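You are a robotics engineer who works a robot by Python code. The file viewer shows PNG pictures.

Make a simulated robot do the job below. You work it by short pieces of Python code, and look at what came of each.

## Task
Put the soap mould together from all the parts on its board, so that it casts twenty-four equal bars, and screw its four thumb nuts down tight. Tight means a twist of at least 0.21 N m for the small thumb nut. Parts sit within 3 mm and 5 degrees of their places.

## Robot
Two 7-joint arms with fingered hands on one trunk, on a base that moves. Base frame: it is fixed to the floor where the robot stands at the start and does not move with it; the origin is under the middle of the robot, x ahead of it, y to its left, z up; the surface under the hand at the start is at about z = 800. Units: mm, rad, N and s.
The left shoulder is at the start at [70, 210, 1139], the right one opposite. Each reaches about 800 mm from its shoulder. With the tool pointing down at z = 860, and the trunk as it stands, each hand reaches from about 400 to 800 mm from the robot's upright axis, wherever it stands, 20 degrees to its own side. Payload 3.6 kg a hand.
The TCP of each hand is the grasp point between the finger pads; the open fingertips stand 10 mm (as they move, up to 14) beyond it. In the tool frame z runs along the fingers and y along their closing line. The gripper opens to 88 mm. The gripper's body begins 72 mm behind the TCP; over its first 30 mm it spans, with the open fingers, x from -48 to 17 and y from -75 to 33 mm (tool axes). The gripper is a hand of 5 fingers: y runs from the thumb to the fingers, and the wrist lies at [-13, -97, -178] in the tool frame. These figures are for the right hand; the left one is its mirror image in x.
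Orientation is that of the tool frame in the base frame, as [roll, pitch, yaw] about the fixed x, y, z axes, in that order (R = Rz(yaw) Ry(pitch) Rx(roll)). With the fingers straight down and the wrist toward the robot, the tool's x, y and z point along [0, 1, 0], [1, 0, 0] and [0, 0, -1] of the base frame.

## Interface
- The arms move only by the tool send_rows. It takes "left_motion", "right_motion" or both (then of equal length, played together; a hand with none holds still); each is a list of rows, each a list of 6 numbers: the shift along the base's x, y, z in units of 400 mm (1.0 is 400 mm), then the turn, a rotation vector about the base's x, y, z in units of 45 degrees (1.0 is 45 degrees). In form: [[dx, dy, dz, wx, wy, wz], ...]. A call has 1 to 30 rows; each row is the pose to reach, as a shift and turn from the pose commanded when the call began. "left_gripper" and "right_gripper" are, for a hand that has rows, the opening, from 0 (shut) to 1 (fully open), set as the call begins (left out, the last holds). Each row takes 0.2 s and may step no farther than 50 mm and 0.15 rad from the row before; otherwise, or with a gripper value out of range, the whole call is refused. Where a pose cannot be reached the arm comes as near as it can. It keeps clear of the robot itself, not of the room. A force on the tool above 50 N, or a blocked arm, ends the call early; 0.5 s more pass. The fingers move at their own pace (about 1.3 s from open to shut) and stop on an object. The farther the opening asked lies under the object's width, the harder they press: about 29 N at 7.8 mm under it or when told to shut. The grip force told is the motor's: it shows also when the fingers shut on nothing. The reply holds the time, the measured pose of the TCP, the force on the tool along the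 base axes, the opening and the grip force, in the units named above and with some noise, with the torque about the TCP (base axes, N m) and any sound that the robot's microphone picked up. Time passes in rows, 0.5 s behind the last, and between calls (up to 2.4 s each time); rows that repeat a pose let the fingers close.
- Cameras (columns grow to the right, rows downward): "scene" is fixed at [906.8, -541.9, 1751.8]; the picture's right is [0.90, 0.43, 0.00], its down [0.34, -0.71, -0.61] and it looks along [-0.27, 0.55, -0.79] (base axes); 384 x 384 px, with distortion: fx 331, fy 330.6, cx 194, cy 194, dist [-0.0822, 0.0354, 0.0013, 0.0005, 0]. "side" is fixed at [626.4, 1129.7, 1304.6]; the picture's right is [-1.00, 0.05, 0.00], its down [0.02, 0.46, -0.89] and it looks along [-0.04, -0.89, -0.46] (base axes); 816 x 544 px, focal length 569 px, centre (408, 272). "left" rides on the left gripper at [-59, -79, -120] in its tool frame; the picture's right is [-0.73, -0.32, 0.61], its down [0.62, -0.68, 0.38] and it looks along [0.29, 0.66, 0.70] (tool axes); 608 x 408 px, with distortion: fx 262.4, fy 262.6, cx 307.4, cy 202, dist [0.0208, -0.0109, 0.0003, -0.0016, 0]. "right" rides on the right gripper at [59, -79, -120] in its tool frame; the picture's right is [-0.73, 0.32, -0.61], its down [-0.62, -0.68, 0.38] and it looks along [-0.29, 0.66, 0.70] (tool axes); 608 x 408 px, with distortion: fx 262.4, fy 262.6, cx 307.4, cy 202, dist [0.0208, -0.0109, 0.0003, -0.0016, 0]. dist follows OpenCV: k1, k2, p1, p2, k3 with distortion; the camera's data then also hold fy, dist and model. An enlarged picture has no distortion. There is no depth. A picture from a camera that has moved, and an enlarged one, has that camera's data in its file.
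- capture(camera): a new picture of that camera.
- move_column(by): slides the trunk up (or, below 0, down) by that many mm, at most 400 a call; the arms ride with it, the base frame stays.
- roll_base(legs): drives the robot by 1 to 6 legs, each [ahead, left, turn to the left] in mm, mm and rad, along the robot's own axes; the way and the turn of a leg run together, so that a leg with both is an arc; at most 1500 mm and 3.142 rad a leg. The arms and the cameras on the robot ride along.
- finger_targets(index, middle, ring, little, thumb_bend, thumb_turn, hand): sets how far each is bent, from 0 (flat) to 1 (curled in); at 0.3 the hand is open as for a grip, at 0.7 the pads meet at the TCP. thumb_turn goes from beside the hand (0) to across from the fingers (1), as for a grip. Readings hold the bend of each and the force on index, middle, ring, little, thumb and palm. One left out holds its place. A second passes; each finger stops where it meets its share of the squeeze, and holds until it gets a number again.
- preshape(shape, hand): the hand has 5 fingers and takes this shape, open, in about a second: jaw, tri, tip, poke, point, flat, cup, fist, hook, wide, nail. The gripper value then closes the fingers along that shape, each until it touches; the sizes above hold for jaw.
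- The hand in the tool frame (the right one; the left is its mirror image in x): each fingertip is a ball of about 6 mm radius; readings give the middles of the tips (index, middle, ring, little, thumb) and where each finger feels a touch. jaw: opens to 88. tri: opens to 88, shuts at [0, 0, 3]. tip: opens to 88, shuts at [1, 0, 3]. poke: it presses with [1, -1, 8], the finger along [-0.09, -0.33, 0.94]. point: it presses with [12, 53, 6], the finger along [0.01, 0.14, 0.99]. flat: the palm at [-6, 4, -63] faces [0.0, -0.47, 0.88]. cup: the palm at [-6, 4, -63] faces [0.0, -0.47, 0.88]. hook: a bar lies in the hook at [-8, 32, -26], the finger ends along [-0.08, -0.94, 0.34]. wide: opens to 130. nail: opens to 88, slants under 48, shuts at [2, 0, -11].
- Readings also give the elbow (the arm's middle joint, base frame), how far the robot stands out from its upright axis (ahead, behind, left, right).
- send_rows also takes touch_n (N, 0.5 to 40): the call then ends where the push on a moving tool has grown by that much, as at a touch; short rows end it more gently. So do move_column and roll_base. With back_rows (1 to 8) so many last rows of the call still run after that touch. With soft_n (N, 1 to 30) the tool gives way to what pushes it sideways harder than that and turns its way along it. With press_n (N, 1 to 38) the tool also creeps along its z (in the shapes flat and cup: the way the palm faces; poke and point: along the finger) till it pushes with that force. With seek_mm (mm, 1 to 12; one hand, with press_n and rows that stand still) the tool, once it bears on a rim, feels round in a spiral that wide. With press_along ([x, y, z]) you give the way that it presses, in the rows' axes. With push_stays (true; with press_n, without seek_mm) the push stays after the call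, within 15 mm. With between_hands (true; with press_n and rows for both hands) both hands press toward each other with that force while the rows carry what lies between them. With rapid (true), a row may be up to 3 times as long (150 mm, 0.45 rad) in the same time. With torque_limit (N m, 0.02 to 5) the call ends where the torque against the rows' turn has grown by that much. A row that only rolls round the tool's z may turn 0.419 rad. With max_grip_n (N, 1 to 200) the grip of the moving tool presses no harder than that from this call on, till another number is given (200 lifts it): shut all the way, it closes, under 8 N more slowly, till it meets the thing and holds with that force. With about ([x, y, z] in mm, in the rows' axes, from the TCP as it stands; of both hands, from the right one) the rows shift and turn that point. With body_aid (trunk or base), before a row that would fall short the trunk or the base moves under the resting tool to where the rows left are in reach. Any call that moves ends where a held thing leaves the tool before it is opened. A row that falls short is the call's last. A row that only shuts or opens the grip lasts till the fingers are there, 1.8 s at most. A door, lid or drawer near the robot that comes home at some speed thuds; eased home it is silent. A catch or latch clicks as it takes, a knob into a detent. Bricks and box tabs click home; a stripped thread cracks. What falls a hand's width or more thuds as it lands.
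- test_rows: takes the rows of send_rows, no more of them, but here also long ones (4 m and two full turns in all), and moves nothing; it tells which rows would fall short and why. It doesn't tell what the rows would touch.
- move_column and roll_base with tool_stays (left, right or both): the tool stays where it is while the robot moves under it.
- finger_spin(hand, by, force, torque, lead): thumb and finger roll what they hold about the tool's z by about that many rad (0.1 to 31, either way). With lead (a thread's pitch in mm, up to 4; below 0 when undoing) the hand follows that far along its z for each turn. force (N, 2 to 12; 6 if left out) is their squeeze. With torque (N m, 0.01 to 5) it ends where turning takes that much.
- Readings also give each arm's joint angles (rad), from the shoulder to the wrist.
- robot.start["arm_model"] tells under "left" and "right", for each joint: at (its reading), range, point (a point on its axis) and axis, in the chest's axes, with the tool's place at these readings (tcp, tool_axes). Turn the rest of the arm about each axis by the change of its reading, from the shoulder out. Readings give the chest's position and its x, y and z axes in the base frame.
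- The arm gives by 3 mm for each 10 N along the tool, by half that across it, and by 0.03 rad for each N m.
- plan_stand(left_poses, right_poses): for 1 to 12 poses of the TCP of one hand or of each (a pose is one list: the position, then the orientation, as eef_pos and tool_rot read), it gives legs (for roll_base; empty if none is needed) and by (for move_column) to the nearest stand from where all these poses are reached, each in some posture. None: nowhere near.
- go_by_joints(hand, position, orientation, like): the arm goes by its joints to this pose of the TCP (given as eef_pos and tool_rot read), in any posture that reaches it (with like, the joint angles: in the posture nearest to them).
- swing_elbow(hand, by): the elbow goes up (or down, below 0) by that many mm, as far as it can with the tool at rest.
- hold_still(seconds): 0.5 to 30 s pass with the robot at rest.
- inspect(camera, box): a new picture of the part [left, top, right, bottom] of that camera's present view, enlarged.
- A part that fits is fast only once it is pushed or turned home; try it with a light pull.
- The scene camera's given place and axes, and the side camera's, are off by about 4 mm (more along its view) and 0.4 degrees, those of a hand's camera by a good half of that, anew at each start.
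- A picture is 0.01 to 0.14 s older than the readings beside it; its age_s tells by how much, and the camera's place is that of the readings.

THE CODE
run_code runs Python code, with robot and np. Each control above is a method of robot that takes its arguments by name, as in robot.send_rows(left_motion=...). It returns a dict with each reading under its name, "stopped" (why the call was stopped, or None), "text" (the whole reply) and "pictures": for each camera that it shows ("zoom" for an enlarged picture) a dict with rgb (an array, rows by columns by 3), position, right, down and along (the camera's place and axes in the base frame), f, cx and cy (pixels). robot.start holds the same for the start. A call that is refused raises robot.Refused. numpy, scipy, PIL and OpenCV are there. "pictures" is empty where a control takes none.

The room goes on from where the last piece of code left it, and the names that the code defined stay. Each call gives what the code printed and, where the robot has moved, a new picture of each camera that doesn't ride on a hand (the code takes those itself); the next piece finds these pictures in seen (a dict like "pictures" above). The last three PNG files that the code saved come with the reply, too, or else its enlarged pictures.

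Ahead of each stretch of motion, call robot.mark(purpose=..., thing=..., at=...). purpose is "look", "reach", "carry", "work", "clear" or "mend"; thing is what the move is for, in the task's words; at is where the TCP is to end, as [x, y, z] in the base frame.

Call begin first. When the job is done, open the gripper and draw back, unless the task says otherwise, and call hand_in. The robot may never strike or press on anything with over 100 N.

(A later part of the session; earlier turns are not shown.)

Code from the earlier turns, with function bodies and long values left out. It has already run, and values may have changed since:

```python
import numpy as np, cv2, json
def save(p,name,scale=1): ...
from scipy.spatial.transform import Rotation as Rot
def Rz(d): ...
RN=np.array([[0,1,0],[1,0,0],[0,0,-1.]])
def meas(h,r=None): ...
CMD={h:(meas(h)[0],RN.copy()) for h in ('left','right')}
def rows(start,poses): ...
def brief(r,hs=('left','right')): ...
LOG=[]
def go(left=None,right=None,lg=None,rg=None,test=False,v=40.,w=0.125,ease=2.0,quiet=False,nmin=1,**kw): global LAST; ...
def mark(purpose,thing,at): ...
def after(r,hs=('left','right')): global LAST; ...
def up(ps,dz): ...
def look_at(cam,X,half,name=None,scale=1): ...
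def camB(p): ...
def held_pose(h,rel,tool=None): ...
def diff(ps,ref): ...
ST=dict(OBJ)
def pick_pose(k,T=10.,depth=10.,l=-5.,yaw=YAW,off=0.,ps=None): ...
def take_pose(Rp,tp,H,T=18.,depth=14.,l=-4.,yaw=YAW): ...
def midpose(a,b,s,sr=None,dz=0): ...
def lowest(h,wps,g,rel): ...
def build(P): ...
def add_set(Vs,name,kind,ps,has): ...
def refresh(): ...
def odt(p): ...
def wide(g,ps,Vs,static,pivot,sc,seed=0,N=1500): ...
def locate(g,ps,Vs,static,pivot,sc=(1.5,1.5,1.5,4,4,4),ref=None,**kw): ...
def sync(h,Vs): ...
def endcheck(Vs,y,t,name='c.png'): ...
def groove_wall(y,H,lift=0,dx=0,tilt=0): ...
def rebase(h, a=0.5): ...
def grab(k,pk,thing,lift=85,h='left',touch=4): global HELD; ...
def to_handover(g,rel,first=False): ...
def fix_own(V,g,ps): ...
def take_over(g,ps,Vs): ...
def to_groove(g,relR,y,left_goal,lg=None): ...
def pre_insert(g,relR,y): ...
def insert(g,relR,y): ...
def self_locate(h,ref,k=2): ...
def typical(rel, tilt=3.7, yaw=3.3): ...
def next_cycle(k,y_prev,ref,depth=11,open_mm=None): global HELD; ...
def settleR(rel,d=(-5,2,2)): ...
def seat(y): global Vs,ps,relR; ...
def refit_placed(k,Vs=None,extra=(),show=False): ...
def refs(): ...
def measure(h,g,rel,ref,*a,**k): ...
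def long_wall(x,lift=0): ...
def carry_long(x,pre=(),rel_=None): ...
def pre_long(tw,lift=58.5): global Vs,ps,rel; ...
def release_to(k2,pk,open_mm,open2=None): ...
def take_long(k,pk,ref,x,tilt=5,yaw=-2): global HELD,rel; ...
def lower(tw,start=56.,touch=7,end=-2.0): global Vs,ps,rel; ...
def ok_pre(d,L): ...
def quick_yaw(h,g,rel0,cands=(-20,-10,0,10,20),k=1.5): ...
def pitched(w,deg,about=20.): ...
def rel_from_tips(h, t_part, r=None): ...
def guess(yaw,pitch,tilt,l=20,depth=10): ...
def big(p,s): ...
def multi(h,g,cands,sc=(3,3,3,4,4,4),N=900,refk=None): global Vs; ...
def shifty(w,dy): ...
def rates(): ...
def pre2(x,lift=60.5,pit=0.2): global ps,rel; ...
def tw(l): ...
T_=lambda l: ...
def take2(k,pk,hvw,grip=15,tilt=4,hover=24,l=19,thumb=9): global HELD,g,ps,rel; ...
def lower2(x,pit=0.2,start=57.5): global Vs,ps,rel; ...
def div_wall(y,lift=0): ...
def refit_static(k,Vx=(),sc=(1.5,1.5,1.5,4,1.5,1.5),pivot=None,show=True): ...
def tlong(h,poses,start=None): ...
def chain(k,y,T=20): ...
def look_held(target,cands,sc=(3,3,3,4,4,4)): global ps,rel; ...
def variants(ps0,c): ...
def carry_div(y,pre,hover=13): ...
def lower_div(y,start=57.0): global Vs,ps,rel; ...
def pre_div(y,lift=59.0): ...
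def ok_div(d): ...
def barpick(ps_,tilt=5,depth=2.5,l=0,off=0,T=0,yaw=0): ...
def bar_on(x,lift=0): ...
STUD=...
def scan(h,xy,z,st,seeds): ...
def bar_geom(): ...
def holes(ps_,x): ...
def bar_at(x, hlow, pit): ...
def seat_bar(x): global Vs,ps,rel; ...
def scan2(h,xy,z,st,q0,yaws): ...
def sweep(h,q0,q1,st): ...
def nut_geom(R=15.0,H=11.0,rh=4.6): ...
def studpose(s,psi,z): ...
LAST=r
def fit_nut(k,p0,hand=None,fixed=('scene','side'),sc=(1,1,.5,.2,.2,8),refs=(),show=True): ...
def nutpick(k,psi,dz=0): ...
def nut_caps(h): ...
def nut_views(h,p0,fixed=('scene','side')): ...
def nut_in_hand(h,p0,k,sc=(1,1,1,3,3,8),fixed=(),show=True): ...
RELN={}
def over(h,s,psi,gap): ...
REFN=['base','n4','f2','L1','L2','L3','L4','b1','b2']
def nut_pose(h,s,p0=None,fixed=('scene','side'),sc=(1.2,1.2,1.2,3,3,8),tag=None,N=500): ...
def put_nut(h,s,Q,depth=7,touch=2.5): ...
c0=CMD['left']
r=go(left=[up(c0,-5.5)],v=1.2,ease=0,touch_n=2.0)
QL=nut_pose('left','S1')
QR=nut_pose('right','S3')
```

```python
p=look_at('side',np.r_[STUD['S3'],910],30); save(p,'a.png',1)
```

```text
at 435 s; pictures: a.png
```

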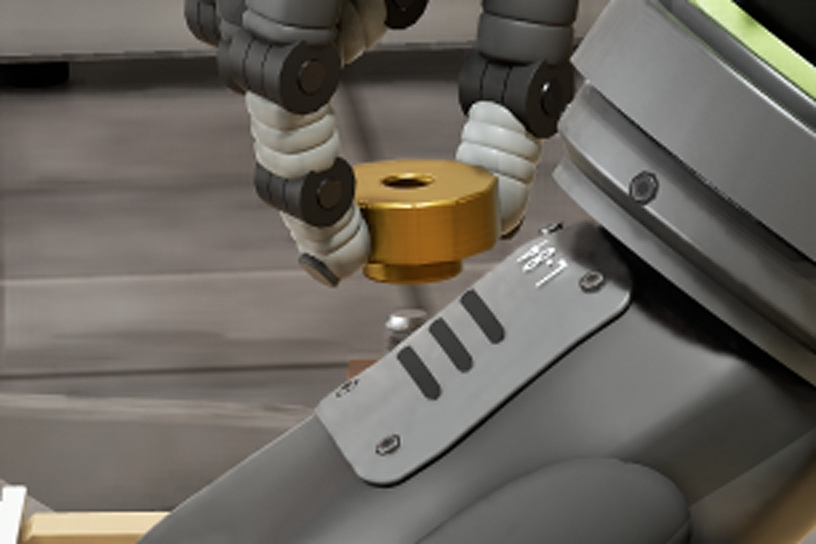

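```python
r=put_nut('right','S3',QR,depth=8.5,touch=2.5)
QR2=nut_pose('right','S3')
p=look_at('side',np.r_[STUD['S3'],910],30); save(p,'b.png',1)
```

```text
10 rows
t=437.3 stopped=None
  > right joints allow a turn about the tool's z of: [1.222, -0.524]
   right [ 660.  -379.7  908. ] dev [0.05 0.92 1.5 ] [ 0.21 -0.12  0.03] F [ 0.9 -1.7  1. ] M [0.   0.03 0.04] w 24.9 grip 9.6 [9.3 0.1 0.1 0.1 8.8 0. ] q [ 1.24  1.58 -1.24  1.78  1.92 -1.02 -0.6 ]
fit: [('right', 69, 69, 0.2), ('side', 2, 3, 1.45)] sd [0.8  0.28 1.09 1.5  1.15 2.97] own [array([ 0.37,  0.61,  0.16, -0.11, -0.06, -0.01])]
right cost 0.05 bore mouth off stud [ 0.01 -0.21 -6.53] axis lean deg [-0.04  0.22] in tool [ 0.84  1.11 -3.87]
at 437 s; pictures: scene, side, a.png, b.png
```

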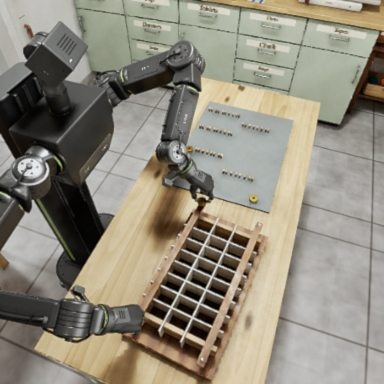

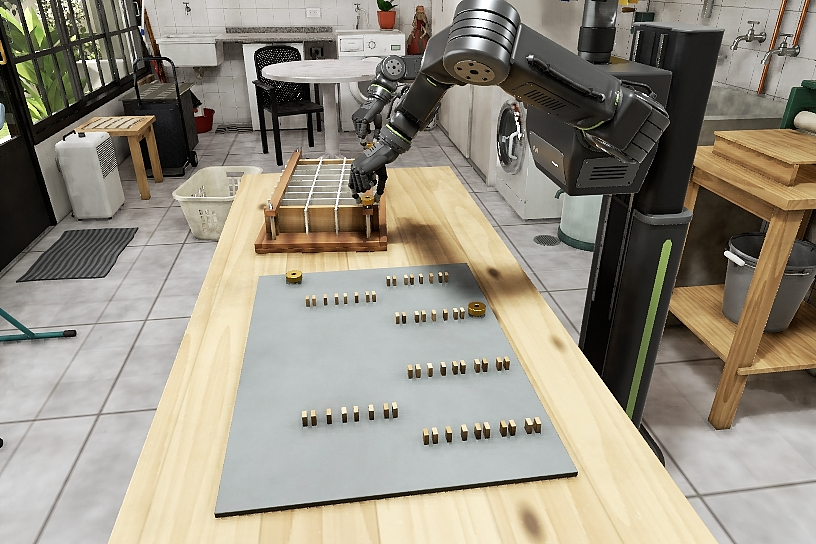

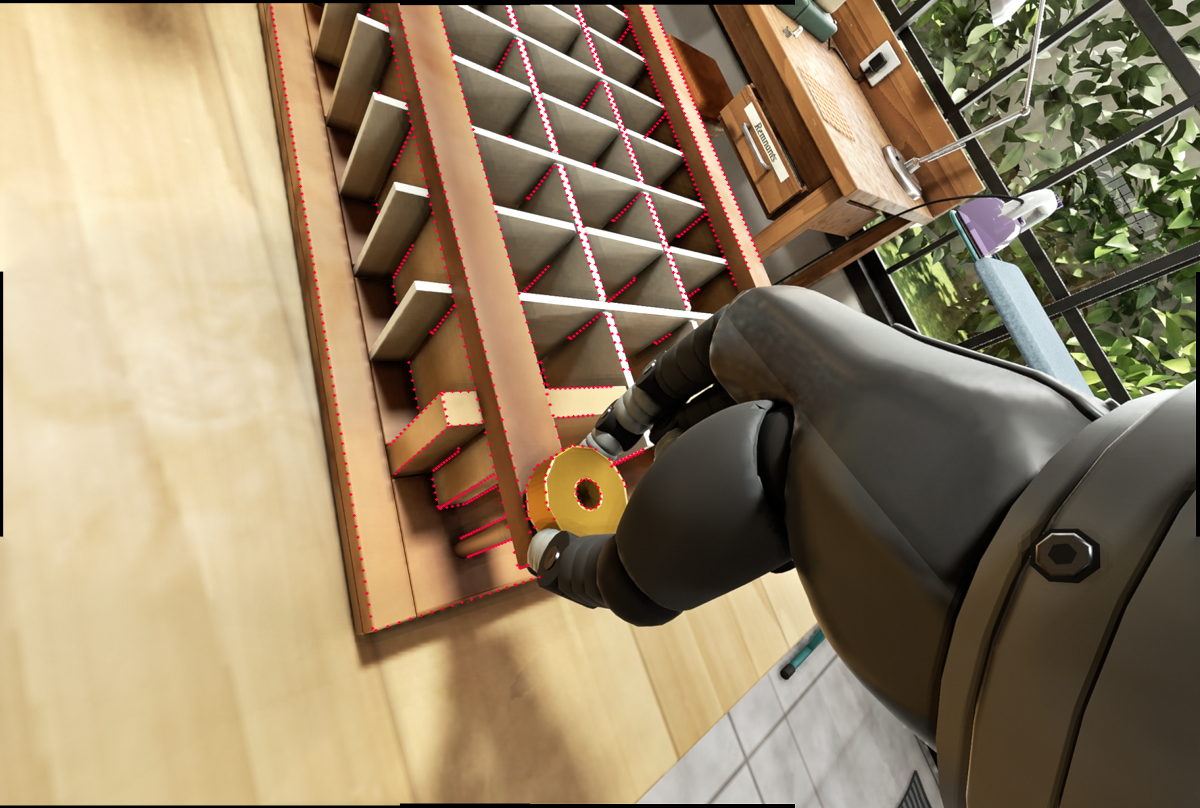

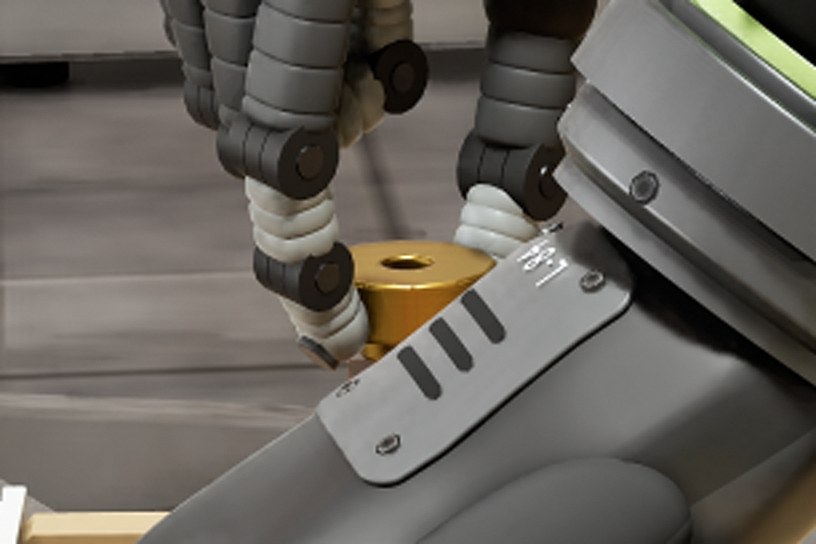

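```python
mark('work','thumb nut',CMD['left'][0]-[0,0,2.5])
r=robot.finger_spin(hand='left',by=12.5,lead=1.25,torque=0.3)
after(r)
print(r['left_fingertips'])
p0=(Rz(0),np.r_[STUD['S1'],909.1])
QL2=nut_pose('left','S1',p0,sc=(1,1,2,2,2,15))
p=look_at('side',np.r_[STUD['S1'],903],30); save(p,'b.png',1)
```

```text
t=479.1 stopped=None
  > fingers rolled: 12.479
  > strokes: 21
   left [657.9  46.9 909.8] dev [0. 0. 0.] [0. 0. 0.] F [ 0.1 -0.3  0.8] M [ 0.01 -0.04  0.01] w 32.6 grip 0.0 [0.  0.2 0.1 0.1 0.  0.1] q [ 2.09  0.25 -2.11  1.97  1.22 -1.18  1.93]
   right [ 659.8 -379.5  907.8] dev [0. 0. 0.] [0. 0. 0.] F [ 1.5 -1.6  1.1] M [ 0.   -0.02  0.01] w 24.3 grip 9.3 [9.5 0.  0.  0.  8.9 0. ] q [ 1.24  1.58 -1.24  1.78  1.92 -1.02 -0.6 ]
base [166.6, -7.8, 0.094] chest [170.2, -7.4, 1088.5]
[[-0.9, 22.0, 2.5], [7.9, -2.9, -42.4], [20.9, -5.0, -49.2], [31.2, -6.0, -54.7], [-0.7, -21.0, 3.7]]
fit: [('left', 74, 78, 0.39), ('scene', 104, 104, 0.27), ('side', 100, 100, 0.4)] sd [0.15 0.15 0.14 0.72 0.84 2.68] own [array([ 0.01, -0.84, -0.49, -0.  , -0.08,  0.02])]
left cost 0.19 bore mouth off stud [-0.05 -0.15 -9.52] axis lean deg [0.06 0.05] in tool [-1.78  0.5   2.01]
at 479 s; pictures: scene, side, a.png, b.png
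```

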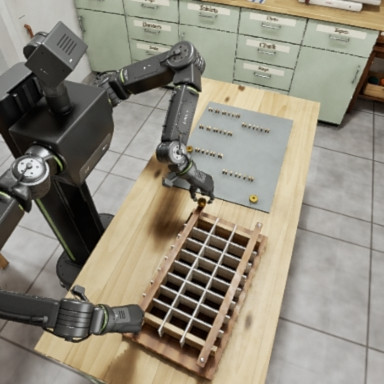

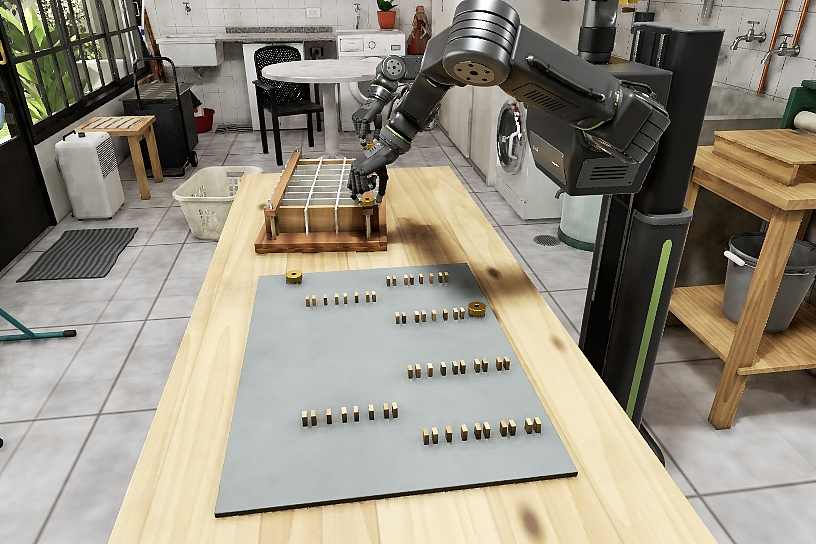

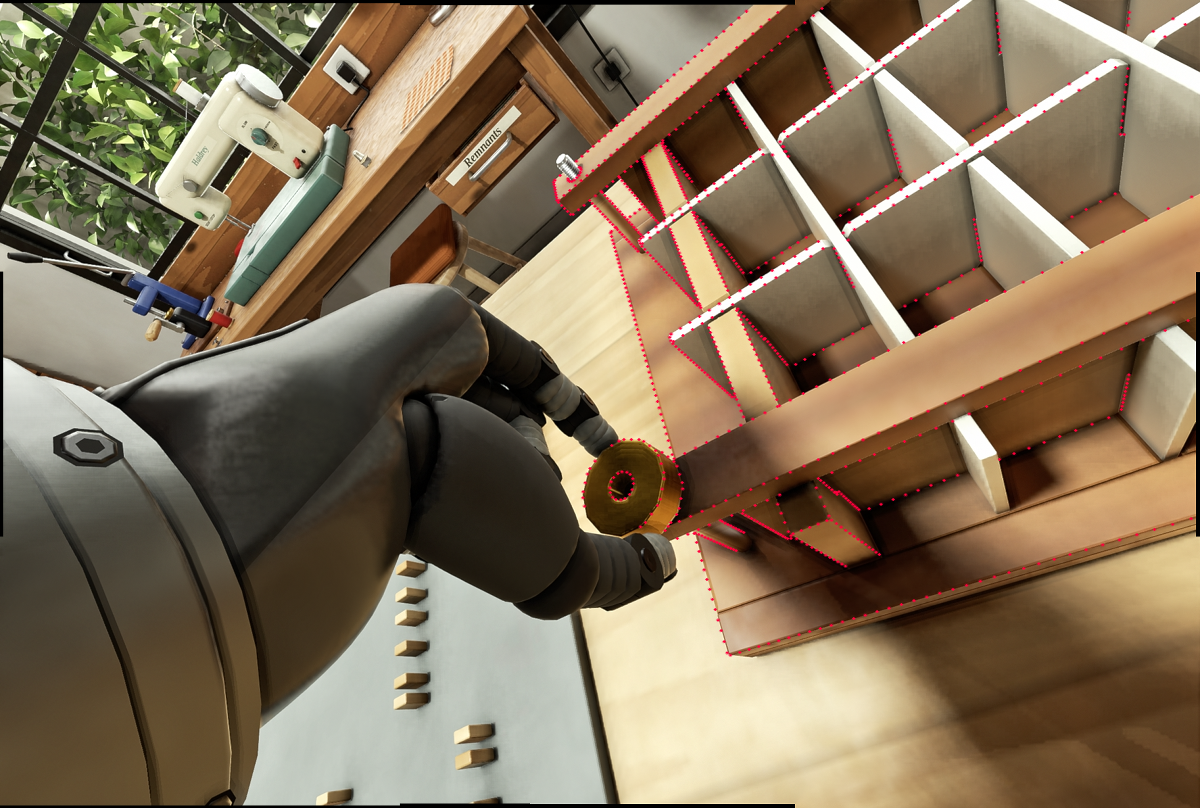

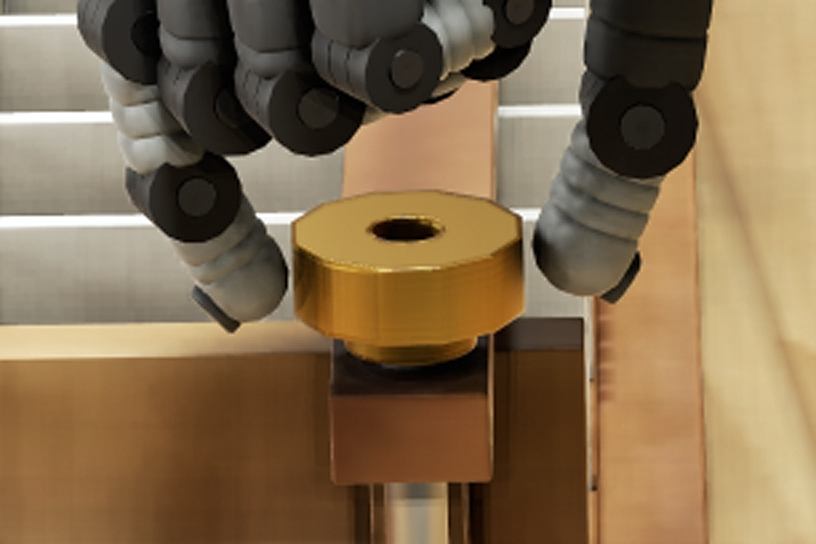

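```python
q,rl,tp=QL2
want=np.array([-0.8,0.5,-2.3])   # nut top centre in the tool
dv=tp[1]@(rl[1]-want); print(dv)
tgt=CMD['left'][0]+dv
mark('work','thumb nut',tgt)
go(left=[(tgt,Rz(12)@RN,2.5)],ease=0,quiet=True)
r=robot.finger_spin(hand='left',by=14,lead=1.25,torque=0.06)
after(r)
QL2=nut_pose('left','S1',(Rz(0),np.r_[STUD['S1'],906.3]),sc=(1,1,2,2,2,15))
p=look_at('side',np.r_[STUD['S1'],900],30); save(p,'a.png',1)
import os; os.remove('b.png') if os.path.exists('b.png') else None
```

```text
[ 0.22 -0.97 -4.31]
t=512.3 stopped=the twist at the wrist rose to the torque asked for
  > fingers rolled: 9.128
  > strokes: 15
  > stopped: the twist at the wrist rose to the torque asked for
   left [657.5  46.2 903.3] dev [0. 0. 0.] [0. 0. 0.] F [ 0.8 -0.2  0.4] M [ 0.02 -0.01  0.01] w 23.3 grip 0.1 [0. 0. 0. 0. 0. 0.] q [ 2.07  0.24 -2.12  1.97  1.21 -1.18  1.93]
   right [ 659.6 -379.3  907.8] dev [0. 0. 0.] [0. 0. 0.] F [0.9 0.2 1.7] M [ 0.03  0.03 -0.04] w 24.3 grip 9.9 [9.5 0.  0.1 0.  8.9 0. ] q [ 1.24  1.58 -1.24  1.78  1.92 -1.01 -0.6 ]
base [166.6, -7.8, 0.094] chest [170.0, -7.3, 1088.5]
fit: [('left', 86, 92, 0.38), ('scene', 95, 99, 0.28), ('side', 88, 88, 0.39)] sd [0.15 0.15 0.14 0.78 0.79 2.55] own [array([ 0.7 , -0.9 , -0.15, -0.02,  0.01,  0.14])]
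left cost 0.25 bore mouth off stud [  0.01  -0.05 -11.69] axis lean deg [ 0.04 -0.28] in tool [-0.61  1.16 -3.08]
at 513 s; pictures: scene, side, a.png
```

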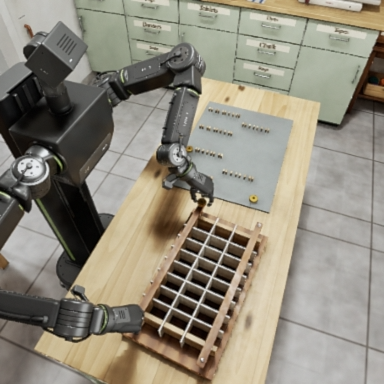

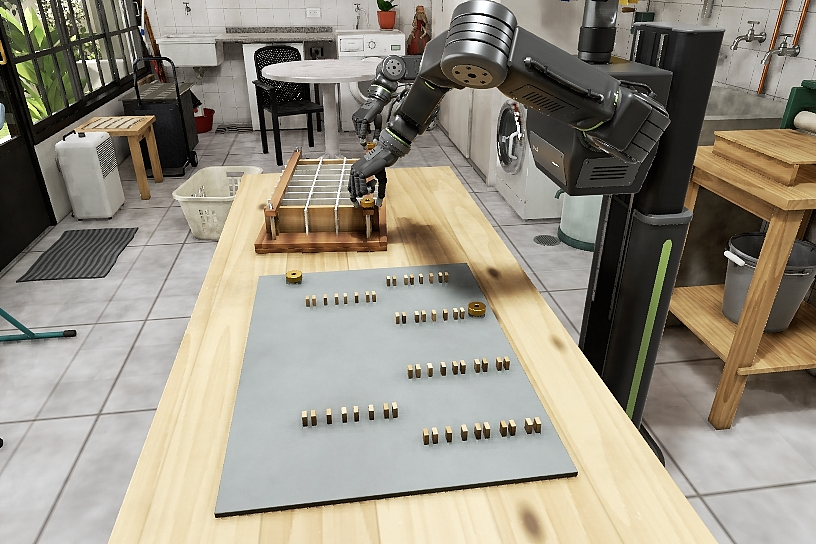

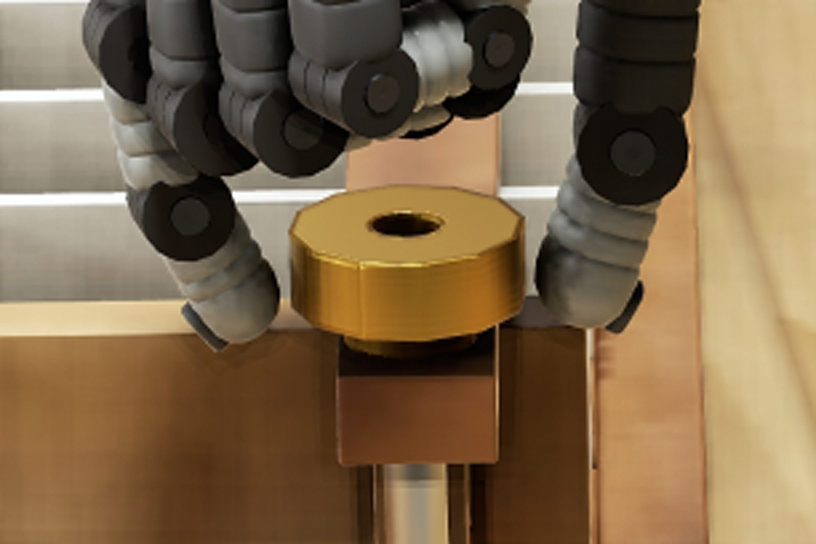

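```python
mark('work','thumb nut',CMD['right'][0]-[0,0,4])
r=robot.finger_spin(hand='right',by=16,lead=1.25,torque=0.1)
after(r)
QR2=nut_pose('right','S3',(Rz(0),np.r_[STUD['S3'],908]),sc=(1,1,2,2,2,15))
print(r['right_fingertips'])
p=look_at('right',np.r_[STUD['S3'],900],35); save(p,'b.png',1)
```

```text
t=560.2 stopped=None
  > fingers rolled: 15.987
  > strokes: 24
   left [657.6  46.2 903.3] dev [0. 0. 0.] [0. 0. 0.] F [-0.4  0.3  0.2] M [-0.01  0.    0.02] w 33.6 grip 0.1 [0.1 0.1 0.  0.  0.  0.1] q [ 2.07  0.24 -2.12  1.97  1.21 -1.18  1.93]
   right [ 660.2 -378.2  905.2] dev [0. 0. 0.] [0. 0. 0.] F [ 0.3 -0.4  0.1] M [-0.02 -0.03 -0.01] w 30.0 grip 0.1 [0.  0.  0.  0.1 0.1 0.1] q [ 1.24  1.58 -1.25  1.78  1.92 -1.01 -0.6 ]
base [166.6, -7.8, 0.094] chest [170.0, -7.4, 1088.5]
fit: [('right', 73, 73, 0.27), ('side', 10, 10, 0.29)] sd [0.44 0.22 0.55 1.3  1.09 2.96] own [array([ 1.23, -0.03,  0.64, -0.15, -0.17, -0.03])]
right cost 0.04 bore mouth off stud [  0.4   -0.04 -10.16] axis lean deg [-0.15 -0.28] in tool [-0.07 -0.69 -2.77]
[[7.8, 19.9, 3.4], [-7.3, -1.7, -42.8], [-20.6, -4.7, -50.2], [-31.8, -5.2, -55.4], [-5.9, -20.0, 2.9]]
at 560 s; pictures: scene, side, a.png, b.png
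```

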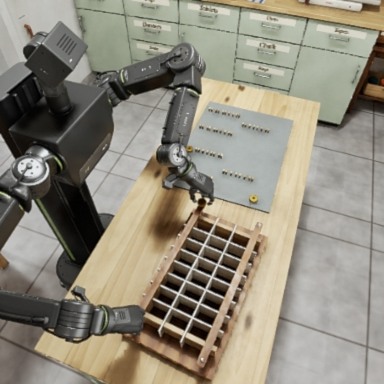

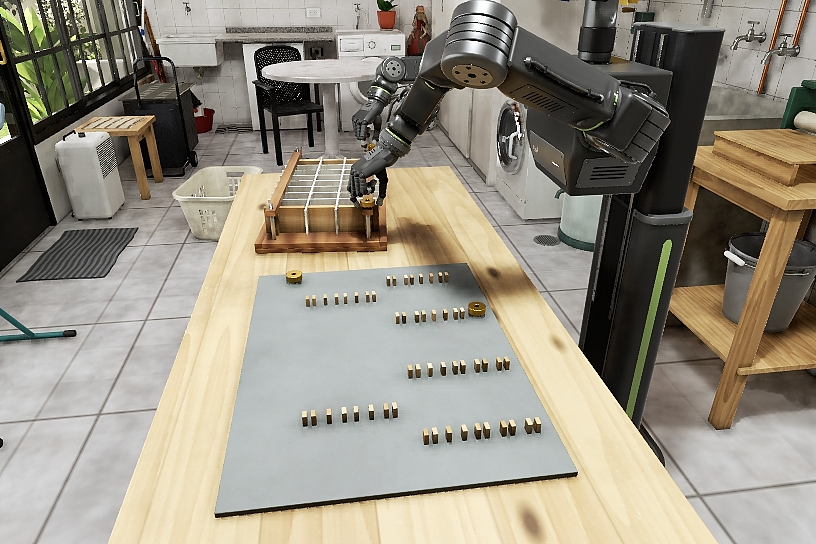

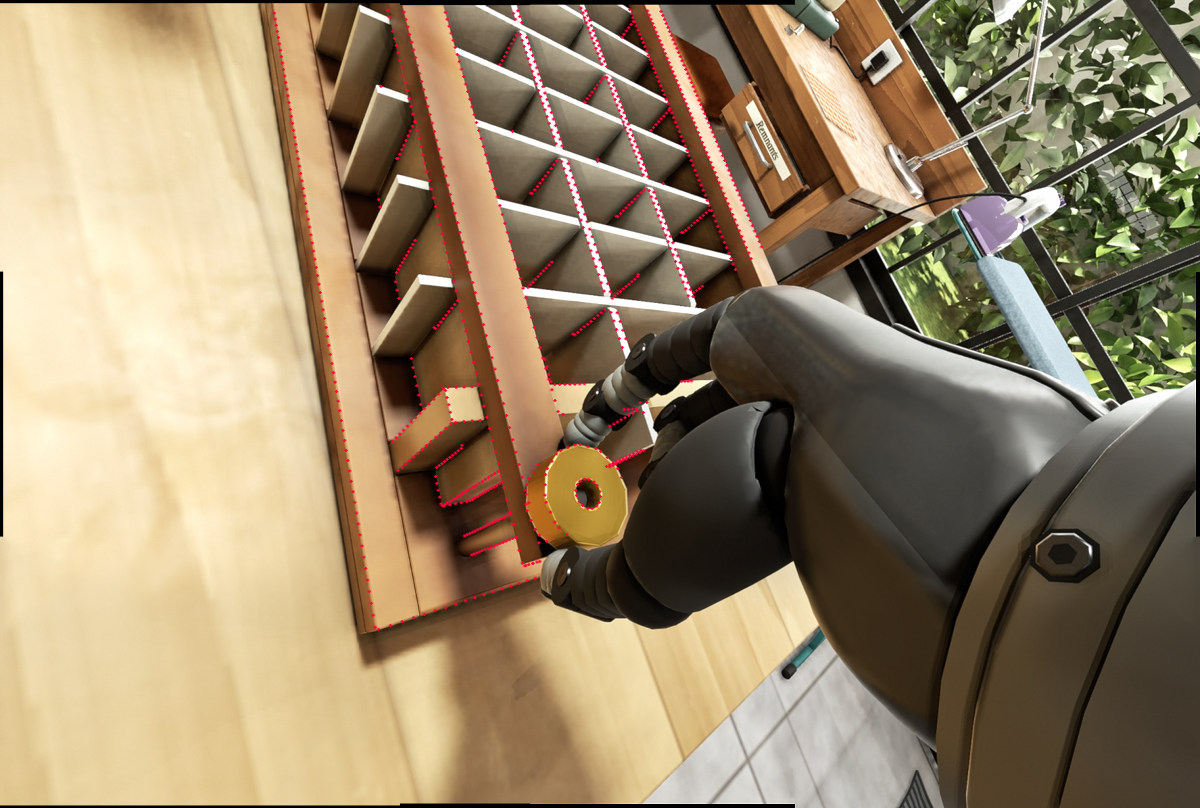

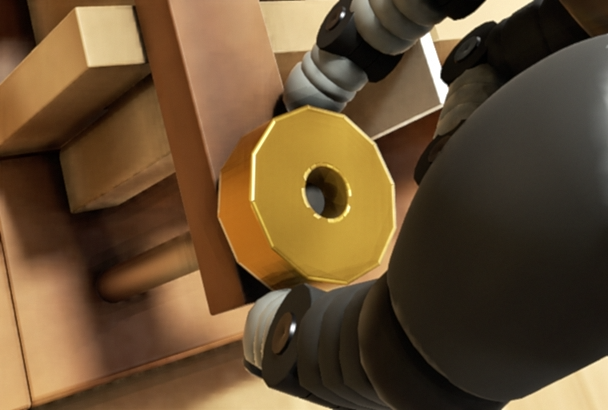

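```python
mark('work','thumb nut',CMD['right'][0]-[0,0,1.6])
r=robot.finger_spin(hand='right',by=14,lead=1.25,torque=0.30)
after(r)
print(r['text'])
QR3=nut_pose('right','S3',(Rz(0),np.r_[STUD['S3'],906.4]),sc=(1,1,2,2,2,15))
print(np.degrees(Rot.from_matrix(QR3[0][0]).as_euler('xyz')))
p=look_at('right',np.r_[STUD['S3'],900],35); save(p,'b.png',1)
```

```text
t=627.8 stopped=None
  > fingers rolled: 12.427
  > strokes: 16
   left [657.3  45.5 902.8] dev [0. 0. 0.] [0. 0. 0.] F [-0.2 -0.1  0. ] M [ 0.    0.02 -0.02] w 33.6 grip 0.1 [0.  0.  0.  0.1 0.  0.1] q [ 2.07  0.24 -2.12  1.97  1.21 -1.18  1.93]
   right [ 661.8 -380.6  904.4] dev [0. 0. 0.] [0. 0. 0.] F [-0.2 -0.1  0.1] M [0.   0.02 0.01] w 35.8 grip 0.1 [0.1 0.  0.  0.  0.  0. ] q [ 0.87  1.64 -0.92  2.08  1.16 -1.    0.73]
base [166.6, -7.8, 0.094] chest [169.9, -7.3, 1088.5]
time_s: 627.8
left_eef_pos: [657.3, 45.5, 902.8]
left_tool_rot: [3.139, -0.005, 1.776]
left_force: [-0.2, -0.1, 0.0]
left_mean force: [-0.09, -0.22, -0.02]
left_wrist_torque: [0.0, 0.02, -0.02]
left_width: 33.6
left_finger_force: 0.1
left_shape: tip
left_bend: [0.54, 0.93, 0.95, 0.96, 0.56, 1.0]
left_finger forces: [0.0, 0.0, 0.0, 0.1, 0.0, 0.1]
left_fingertips: [[-0.1, 23.1, 3.9], [6.8, -2.9, -39.4], [20.4, -5.9, -46.9], [30.8, -7.5, -51.9], [-0.2, -22.6, 3.0]]
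left_joint angles: [2.072, 0.244, -2.115, 1.965, 1.206, -1.175, 1.93]
left_elbow: [482.6, 287.2, 1219.3]
right_eef_pos: [661.8, -380.6, 904.4]
right_tool_rot: [-3.141, 0.005, 1.52]
right_force: [-0.2, -0.1, 0.1]
right_mean force: [-0.47, -1.83, -0.36]
right_wrist_torque: [0.0, 0.02, 0.01]
right_width: 35.8
right_finger_force: 0.1
right_shape: tip
right_bend: [0.53, 0.93, 0.95, 0.97, 0.53, 1.0]
right_finger forces: [0.1, 0.0, 0.0, 0.0, 0.0, 0.0]
right_fingertips: [[0.8, 23.9, 2.9], [-6.8, -3.8, -40.9], [-21.1, -5.8, -46.7], [-30.0, -5.8, -52.3], [0.7, -24.4, 2.4]]
right_joint angles: [0.874, 1.641, -0.922, 2.079, 1.164, -0.998, 0.735]
right_elbow: [301.3, -512.0, 1101.0]
trunk travel left (down, up): [-624.0, 316.0]
robot x, y, heading: [166.6, -7.8, 0.094]
stands out: [536.0, 267.0, 325.0, 584.0]
chest position: [169.9, -7.3, 1088.5]
chest axes: [[0.9956, 0.0935, -0.0023], [-0.0935, 0.9956, 0.0015], [0.0024, -0.0013, 1.0]]
fingers rolled: 12.427
strokes: 16
fit: [('right', 76, 77, 0.29), ('side', 20, 22, 0.39)] sd [0.36 0.29 0.52 1.05 1.27 2.93] own [array([ 0.26, -0.55,  1.01, -0.05,  0.06, -0.07])]
right cost 0.14 bore mouth off stud [  0.67  -0.53 -12.35] axis lean deg [0.53 0.8 ] in tool [ 1.57 -1.74 -1.61]
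[ -0.93   0.2  -21.47]
at 628 s; pictures: scene, side, a.png, b.png
```

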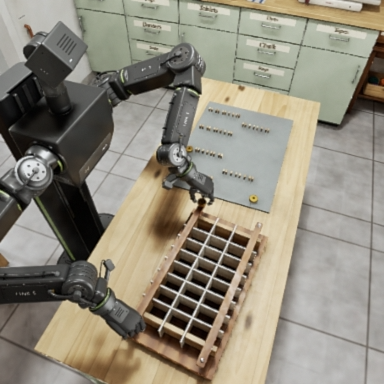

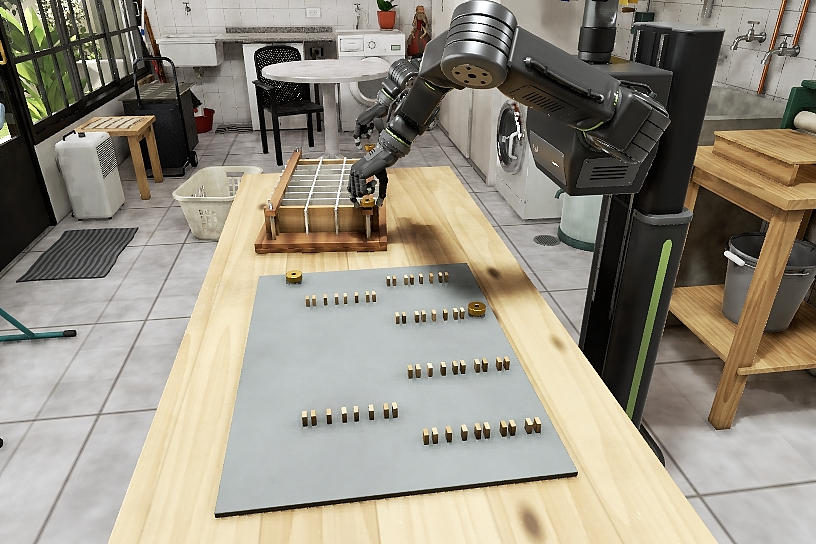

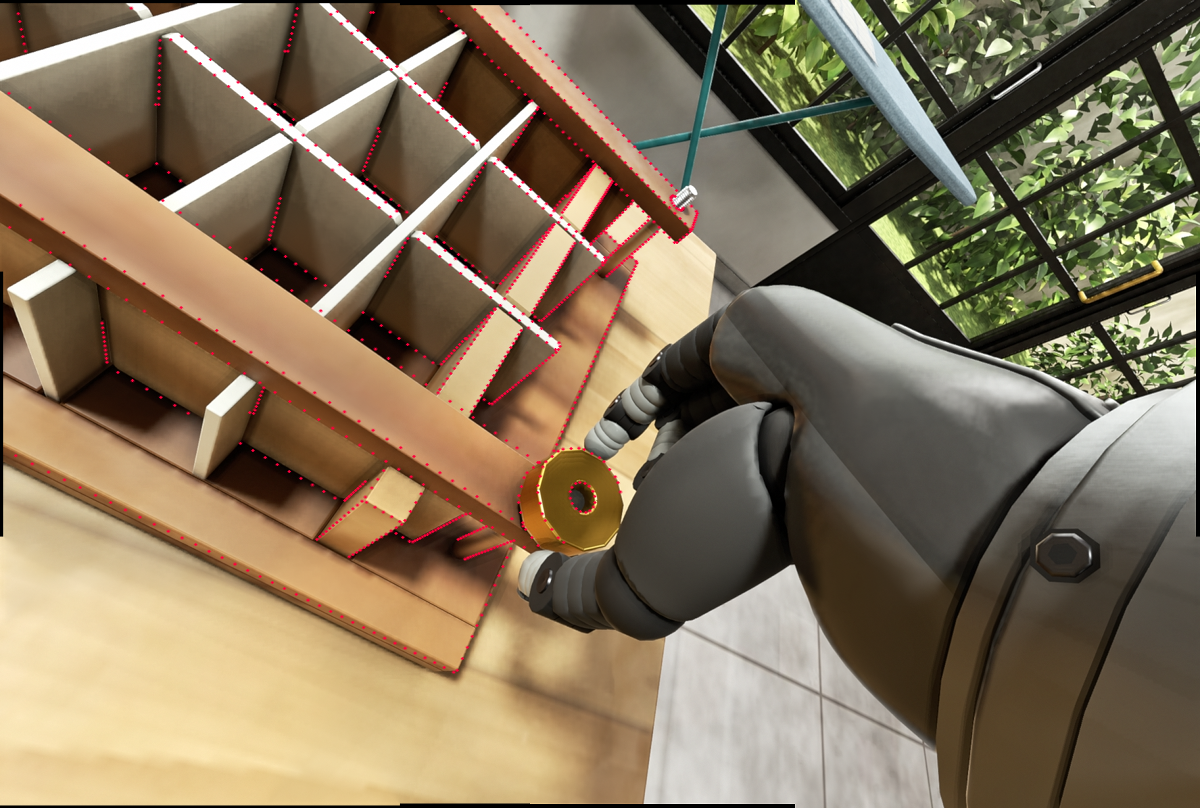

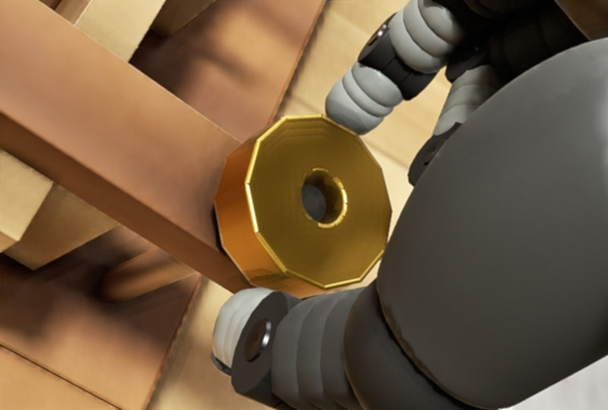

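```python
print(list(ST.keys()), REFN)
print({k:(ST[k][2],np.degrees(Rot.from_matrix(ST[k][1]).as_euler('xyz'))) for k in ('b1','b2')})
pa=look_at('side',np.r_[STUD['S1'],885],45); pb=look_at('scene',np.r_[STUD['S3'],885],70); pc=look_at('side',np.r_[STUD['S3'],895],45)
save(pa,'a.png'); save(pb,'b.png',2); save(pc,'c.png')
```

```text
['base', 'n4', 'n3', 'n2', 'f4', 'f2', 'L4', 'L3', 'L2', 'L1', 'f3', 'f1', 'n5', 'n1', 'b1', 'N1', 'N3', 'b2'] ['base', 'n4', 'f2', 'L1', 'L2', 'L3', 'L4', 'b1', 'b2']
{'b1': (array([ 854.28, -166.22,  891.52]), array([ 0.42, -0.01, 90.29])), 'b2': (array([ 660.14, -167.16,  891.42]), array([-0.36,  0.02, 90.24]))}
at 628 s; pictures: a.png, b.png, c.png
```

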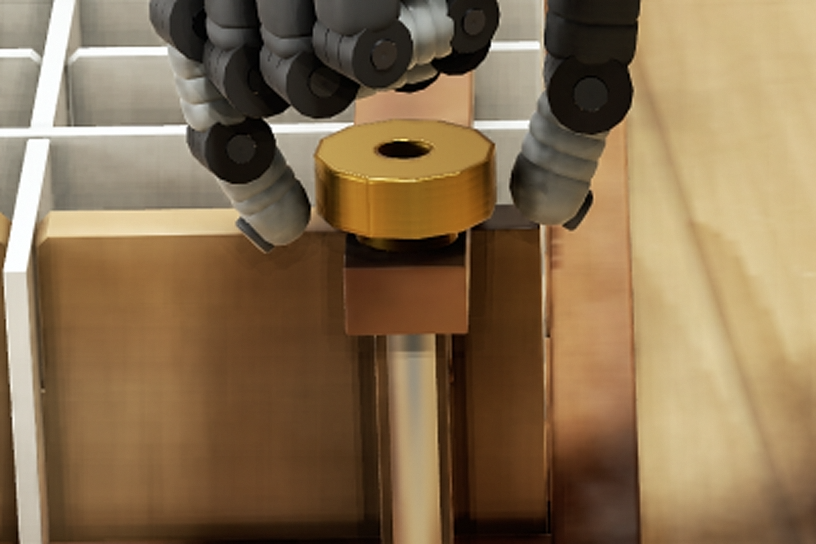

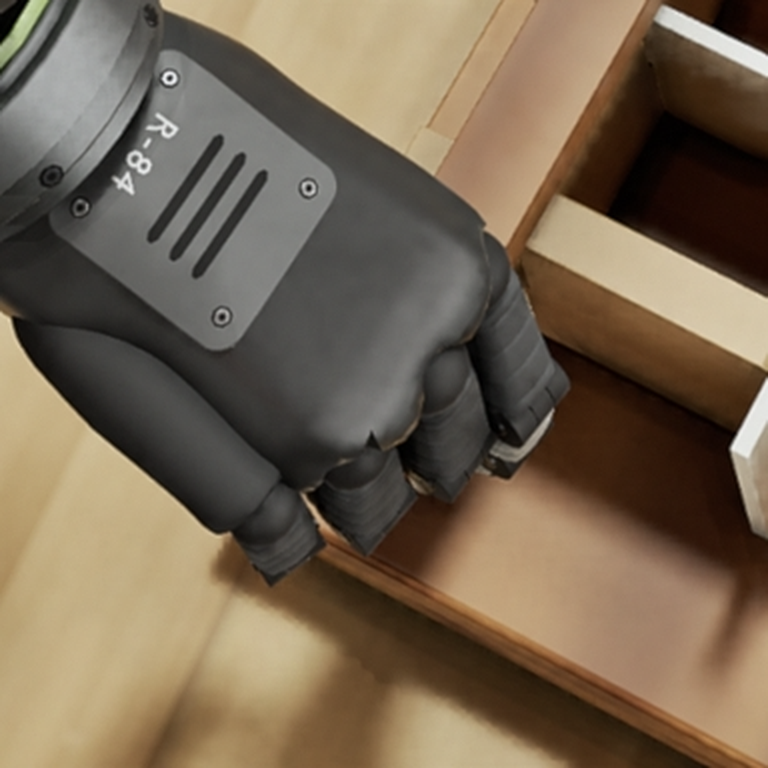

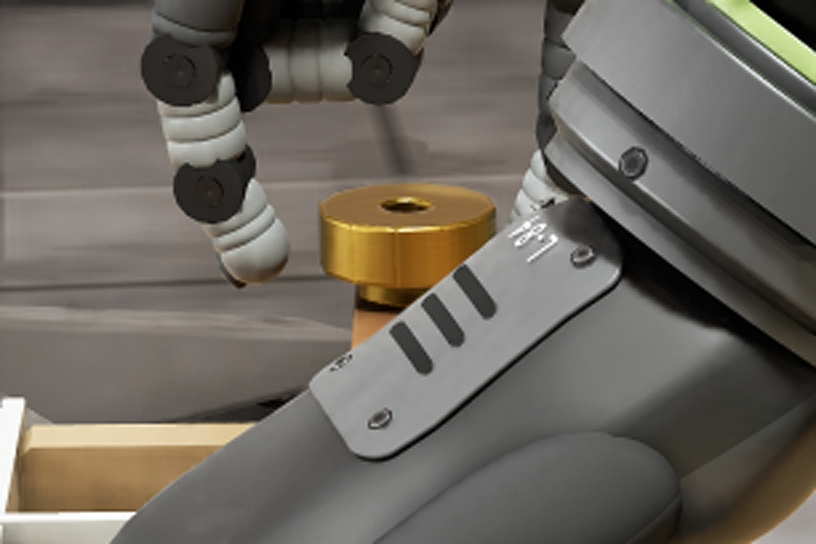

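```python
def psi_of(R_): return np.degrees(Rot.from_matrix(R_@RN.T).as_rotvec()[2])
print(psi_of(CMD['right'][1]),psi_of(CMD['left'][1]))
c=CMD['right']
for d in (-30,-50): go(right=[(c[0],Rz(d)@c[1])],test=True)
c=CMD['left']
for d in (-30,-50,-70): go(left=[(c[0],Rz(d)@c[1])],test=True)
am=robot.start['arm_model']
print([j['range'] for j in am['right']['joints']] if 'joints' in am['right'] else am['right'])
```

```text
-2.9104938824052766 11.756901921025442
7 rows; every row is in reach
right fingertips at the last pose, as now bent (base frame): [[682.0, -394.0, 900.0], [655.0, -385.0, 943.0], [645.0, -395.0, 950.0], [640.0, -403.0, 955.0], [642.0, -368.0, 901.0]]
9 rows; every row is in reach
right fingertips at the last pose, as now bent (base frame): [[676.0, -400.0, 900.0], [654.0, -382.0, 943.0], [641.0, -389.0, 950.0], [634.0, -394.0, 955.0], [647.0, -362.0, 901.0]]
7 rows; every row is in reach
left fingertips at the last pose, as now bent (base frame): [[679.0, 39.0, 900.0], [657.0, 54.0, 942.0], [658.0, 68.0, 950.0], [660.0, 78.0, 955.0], [636.0, 53.0, 900.0]]
9 rows; every row is in reach
left fingertips at the last pose, as now bent (base frame): [[675.0, 32.0, 900.0], [659.0, 53.0, 942.0], [665.0, 66.0, 950.0], [671.0, 75.0, 955.0], [639.0, 60.0, 900.0]]
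12 rows; every row is in reach
left fingertips at the last pose, as now bent (base frame): [[669.0, 26.0, 900.0], [662.0, 52.0, 942.0], [672.0, 62.0, 950.0], [680.0, 68.0, 955.0], [645.0, 66.0, 900.0]]
{'at': [1.64602, 0.71471, -1.51023, 1.89351, 1.05907, -1.41284, 1.20742], 'range': [[-1.15192, 2.96706], [-0.40143, 2.56563], [-2.56563, 2.56563], [0.03491, 2.51327], [-2.86234, 2.86234], [-1.41372, 1.41372], [-3.00197, 3.00197]], 'point': [[67.2, -143.1, 0.2], [67.2, -211.1, 0.2], [136.5, -271.4, 5.5], [317.0, -390.2, 21.3], [378.7, -315.3, 32.0], [453.1, -132.6, 49.3], [486.3, -132.6, 5.5]], 'axis': [[0.0, -1.0, -0.0007], [0.0776, 0.0007, -0.997], [0.753, -0.6555, 0.0581], [-0.117, -0.0464, 0.9921], [0.3753, 0.9228, 0.0874], [0.7444, -0.3562, 0.5648], [0.6045, 0.0001, -0.7966]], 'slides': [False, False, False, False, False, False, False], 'tcp': [550.5, -120.0, -128.2], 'tool_axes': [[0.0006, 1.0, 0.0005], [1.0, -0.0006, 0.0033], [0.0033, 0.0005, -1.0]]}
at 628 s; pictures: scene, side
```

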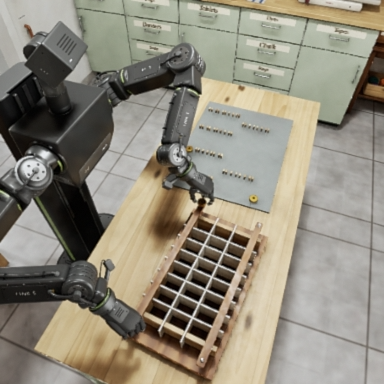

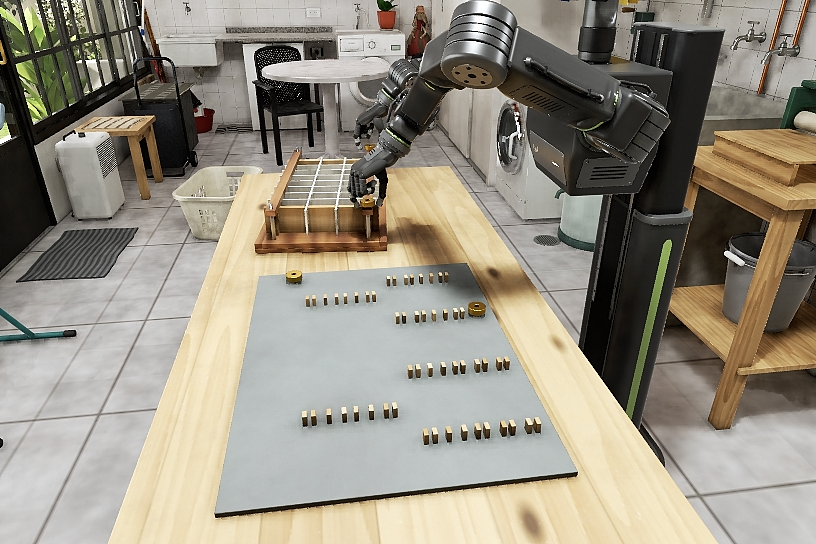

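```python
def nut_yaw(q): 
    return np.degrees(np.arctan2(q[0][1,0],q[0][0,0]))
def grip_nut(h,Q,want,gn=30):
    q,rl,tp=Q
    piv=np.r_[STUD[SON[h]],q[1][2]]
    rel=tp[1].T@(piv-tp[0]); dv=tp[1]@(rel-np.array(want)); print('shift',dv)
    tgt=(CMD[h][0]+dv,Rz(psi_of(CMD[h][1]))@RN); mark('work','thumb nut',tgt[0])
    return go(**{h:[tgt]},**{h[0]+'g':0.0},ease=0,nmin=5,max_grip_n=gn)
def twist(h,deg,tl,w=0.05,piv=(0,0,0)):
    c=CMD[h]; pv=c[0]+c[1]@np.array(piv,float); n=int(np.ceil(abs(np.radians(deg))/w))
    wps=[(pv+Rz(-deg*(i+1)/n)@(c[0]-pv),Rz(-deg*(i+1)/n)@c[1]) for i in range(n)]
    mark('work','thumb nut',wps[-1][0])
    r=robot.send_rows(**{h+'_motion':rows(c,wps)},torque_limit=tl); 
    global LAST
    LAST=r; LOG.append(r); CMD[h]=wps[-1]; brief(r,[h])
    if r['stopped']: CMD[h]=meas(h)
    print('psi',psi_of(meas(h)[1]),'tips',r[h+'_fingertips'][0],r[h+'_fingertips'][4],'touch',r.get(h+'_touch')); return r
SON={'left':'S1','right':'S3'}
r=grip_nut('right',QR3,(0.75,-0.25,-2.3))
print(r['right_fingertips'],r['right_touch'])
Qa=nut_pose('right','S3',QR3[0],sc=(1,1,1,2,2,15)); print('yaw',nut_yaw(Qa[0])%30)
p=look_at('right',np.r_[STUD['S3'],900],35); save(p,'b.png',1)
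```

```text
shift [-2.25  1.21 -0.7 ]
5 rows
t=629.5 stopped=None
  > right joints allow a turn about the tool's z of: [0.524, -1.396]
   right [ 658.4 -380.4  901.5] dev [-1.15 -1.01 -2.2 ] [ 0.05 -0.09 -0.17] F [ 2.6 -2.8  1.5] M [-0.03 -0.05 -0.04] w 20.7 grip 29.2 [27.   0.   0.1  0.  24.6  0.1] q [ 0.87  1.65 -0.93  2.09  1.16 -0.98  0.75]
[[-0.9, 16.8, 2.3], [-7.2, -2.7, -45.9], [-20.6, -6.0, -51.5], [-30.3, -6.0, -56.5], [1.3, -16.7, 1.2]] [[0.7, 14.0, 2.7], None, None, None, [0.3, -13.4, 1.8]]
fit: [('right', 62, 65, 0.29), ('side', 12, 13, 0.28)] sd [0.49 0.34 0.63 1.17 1.61 3.27] own [array([-0.53, -0.55,  1.17, -0.05, -0.02, -0.04])]
right cost 0.13 bore mouth off stud [  1.06  -0.66 -12.42] axis lean deg [0.06 0.75] in tool [ 0.74  2.17 -5.16]
yaw 8.426621335026098
at 629 s; pictures: scene, side, a.png, b.png
```

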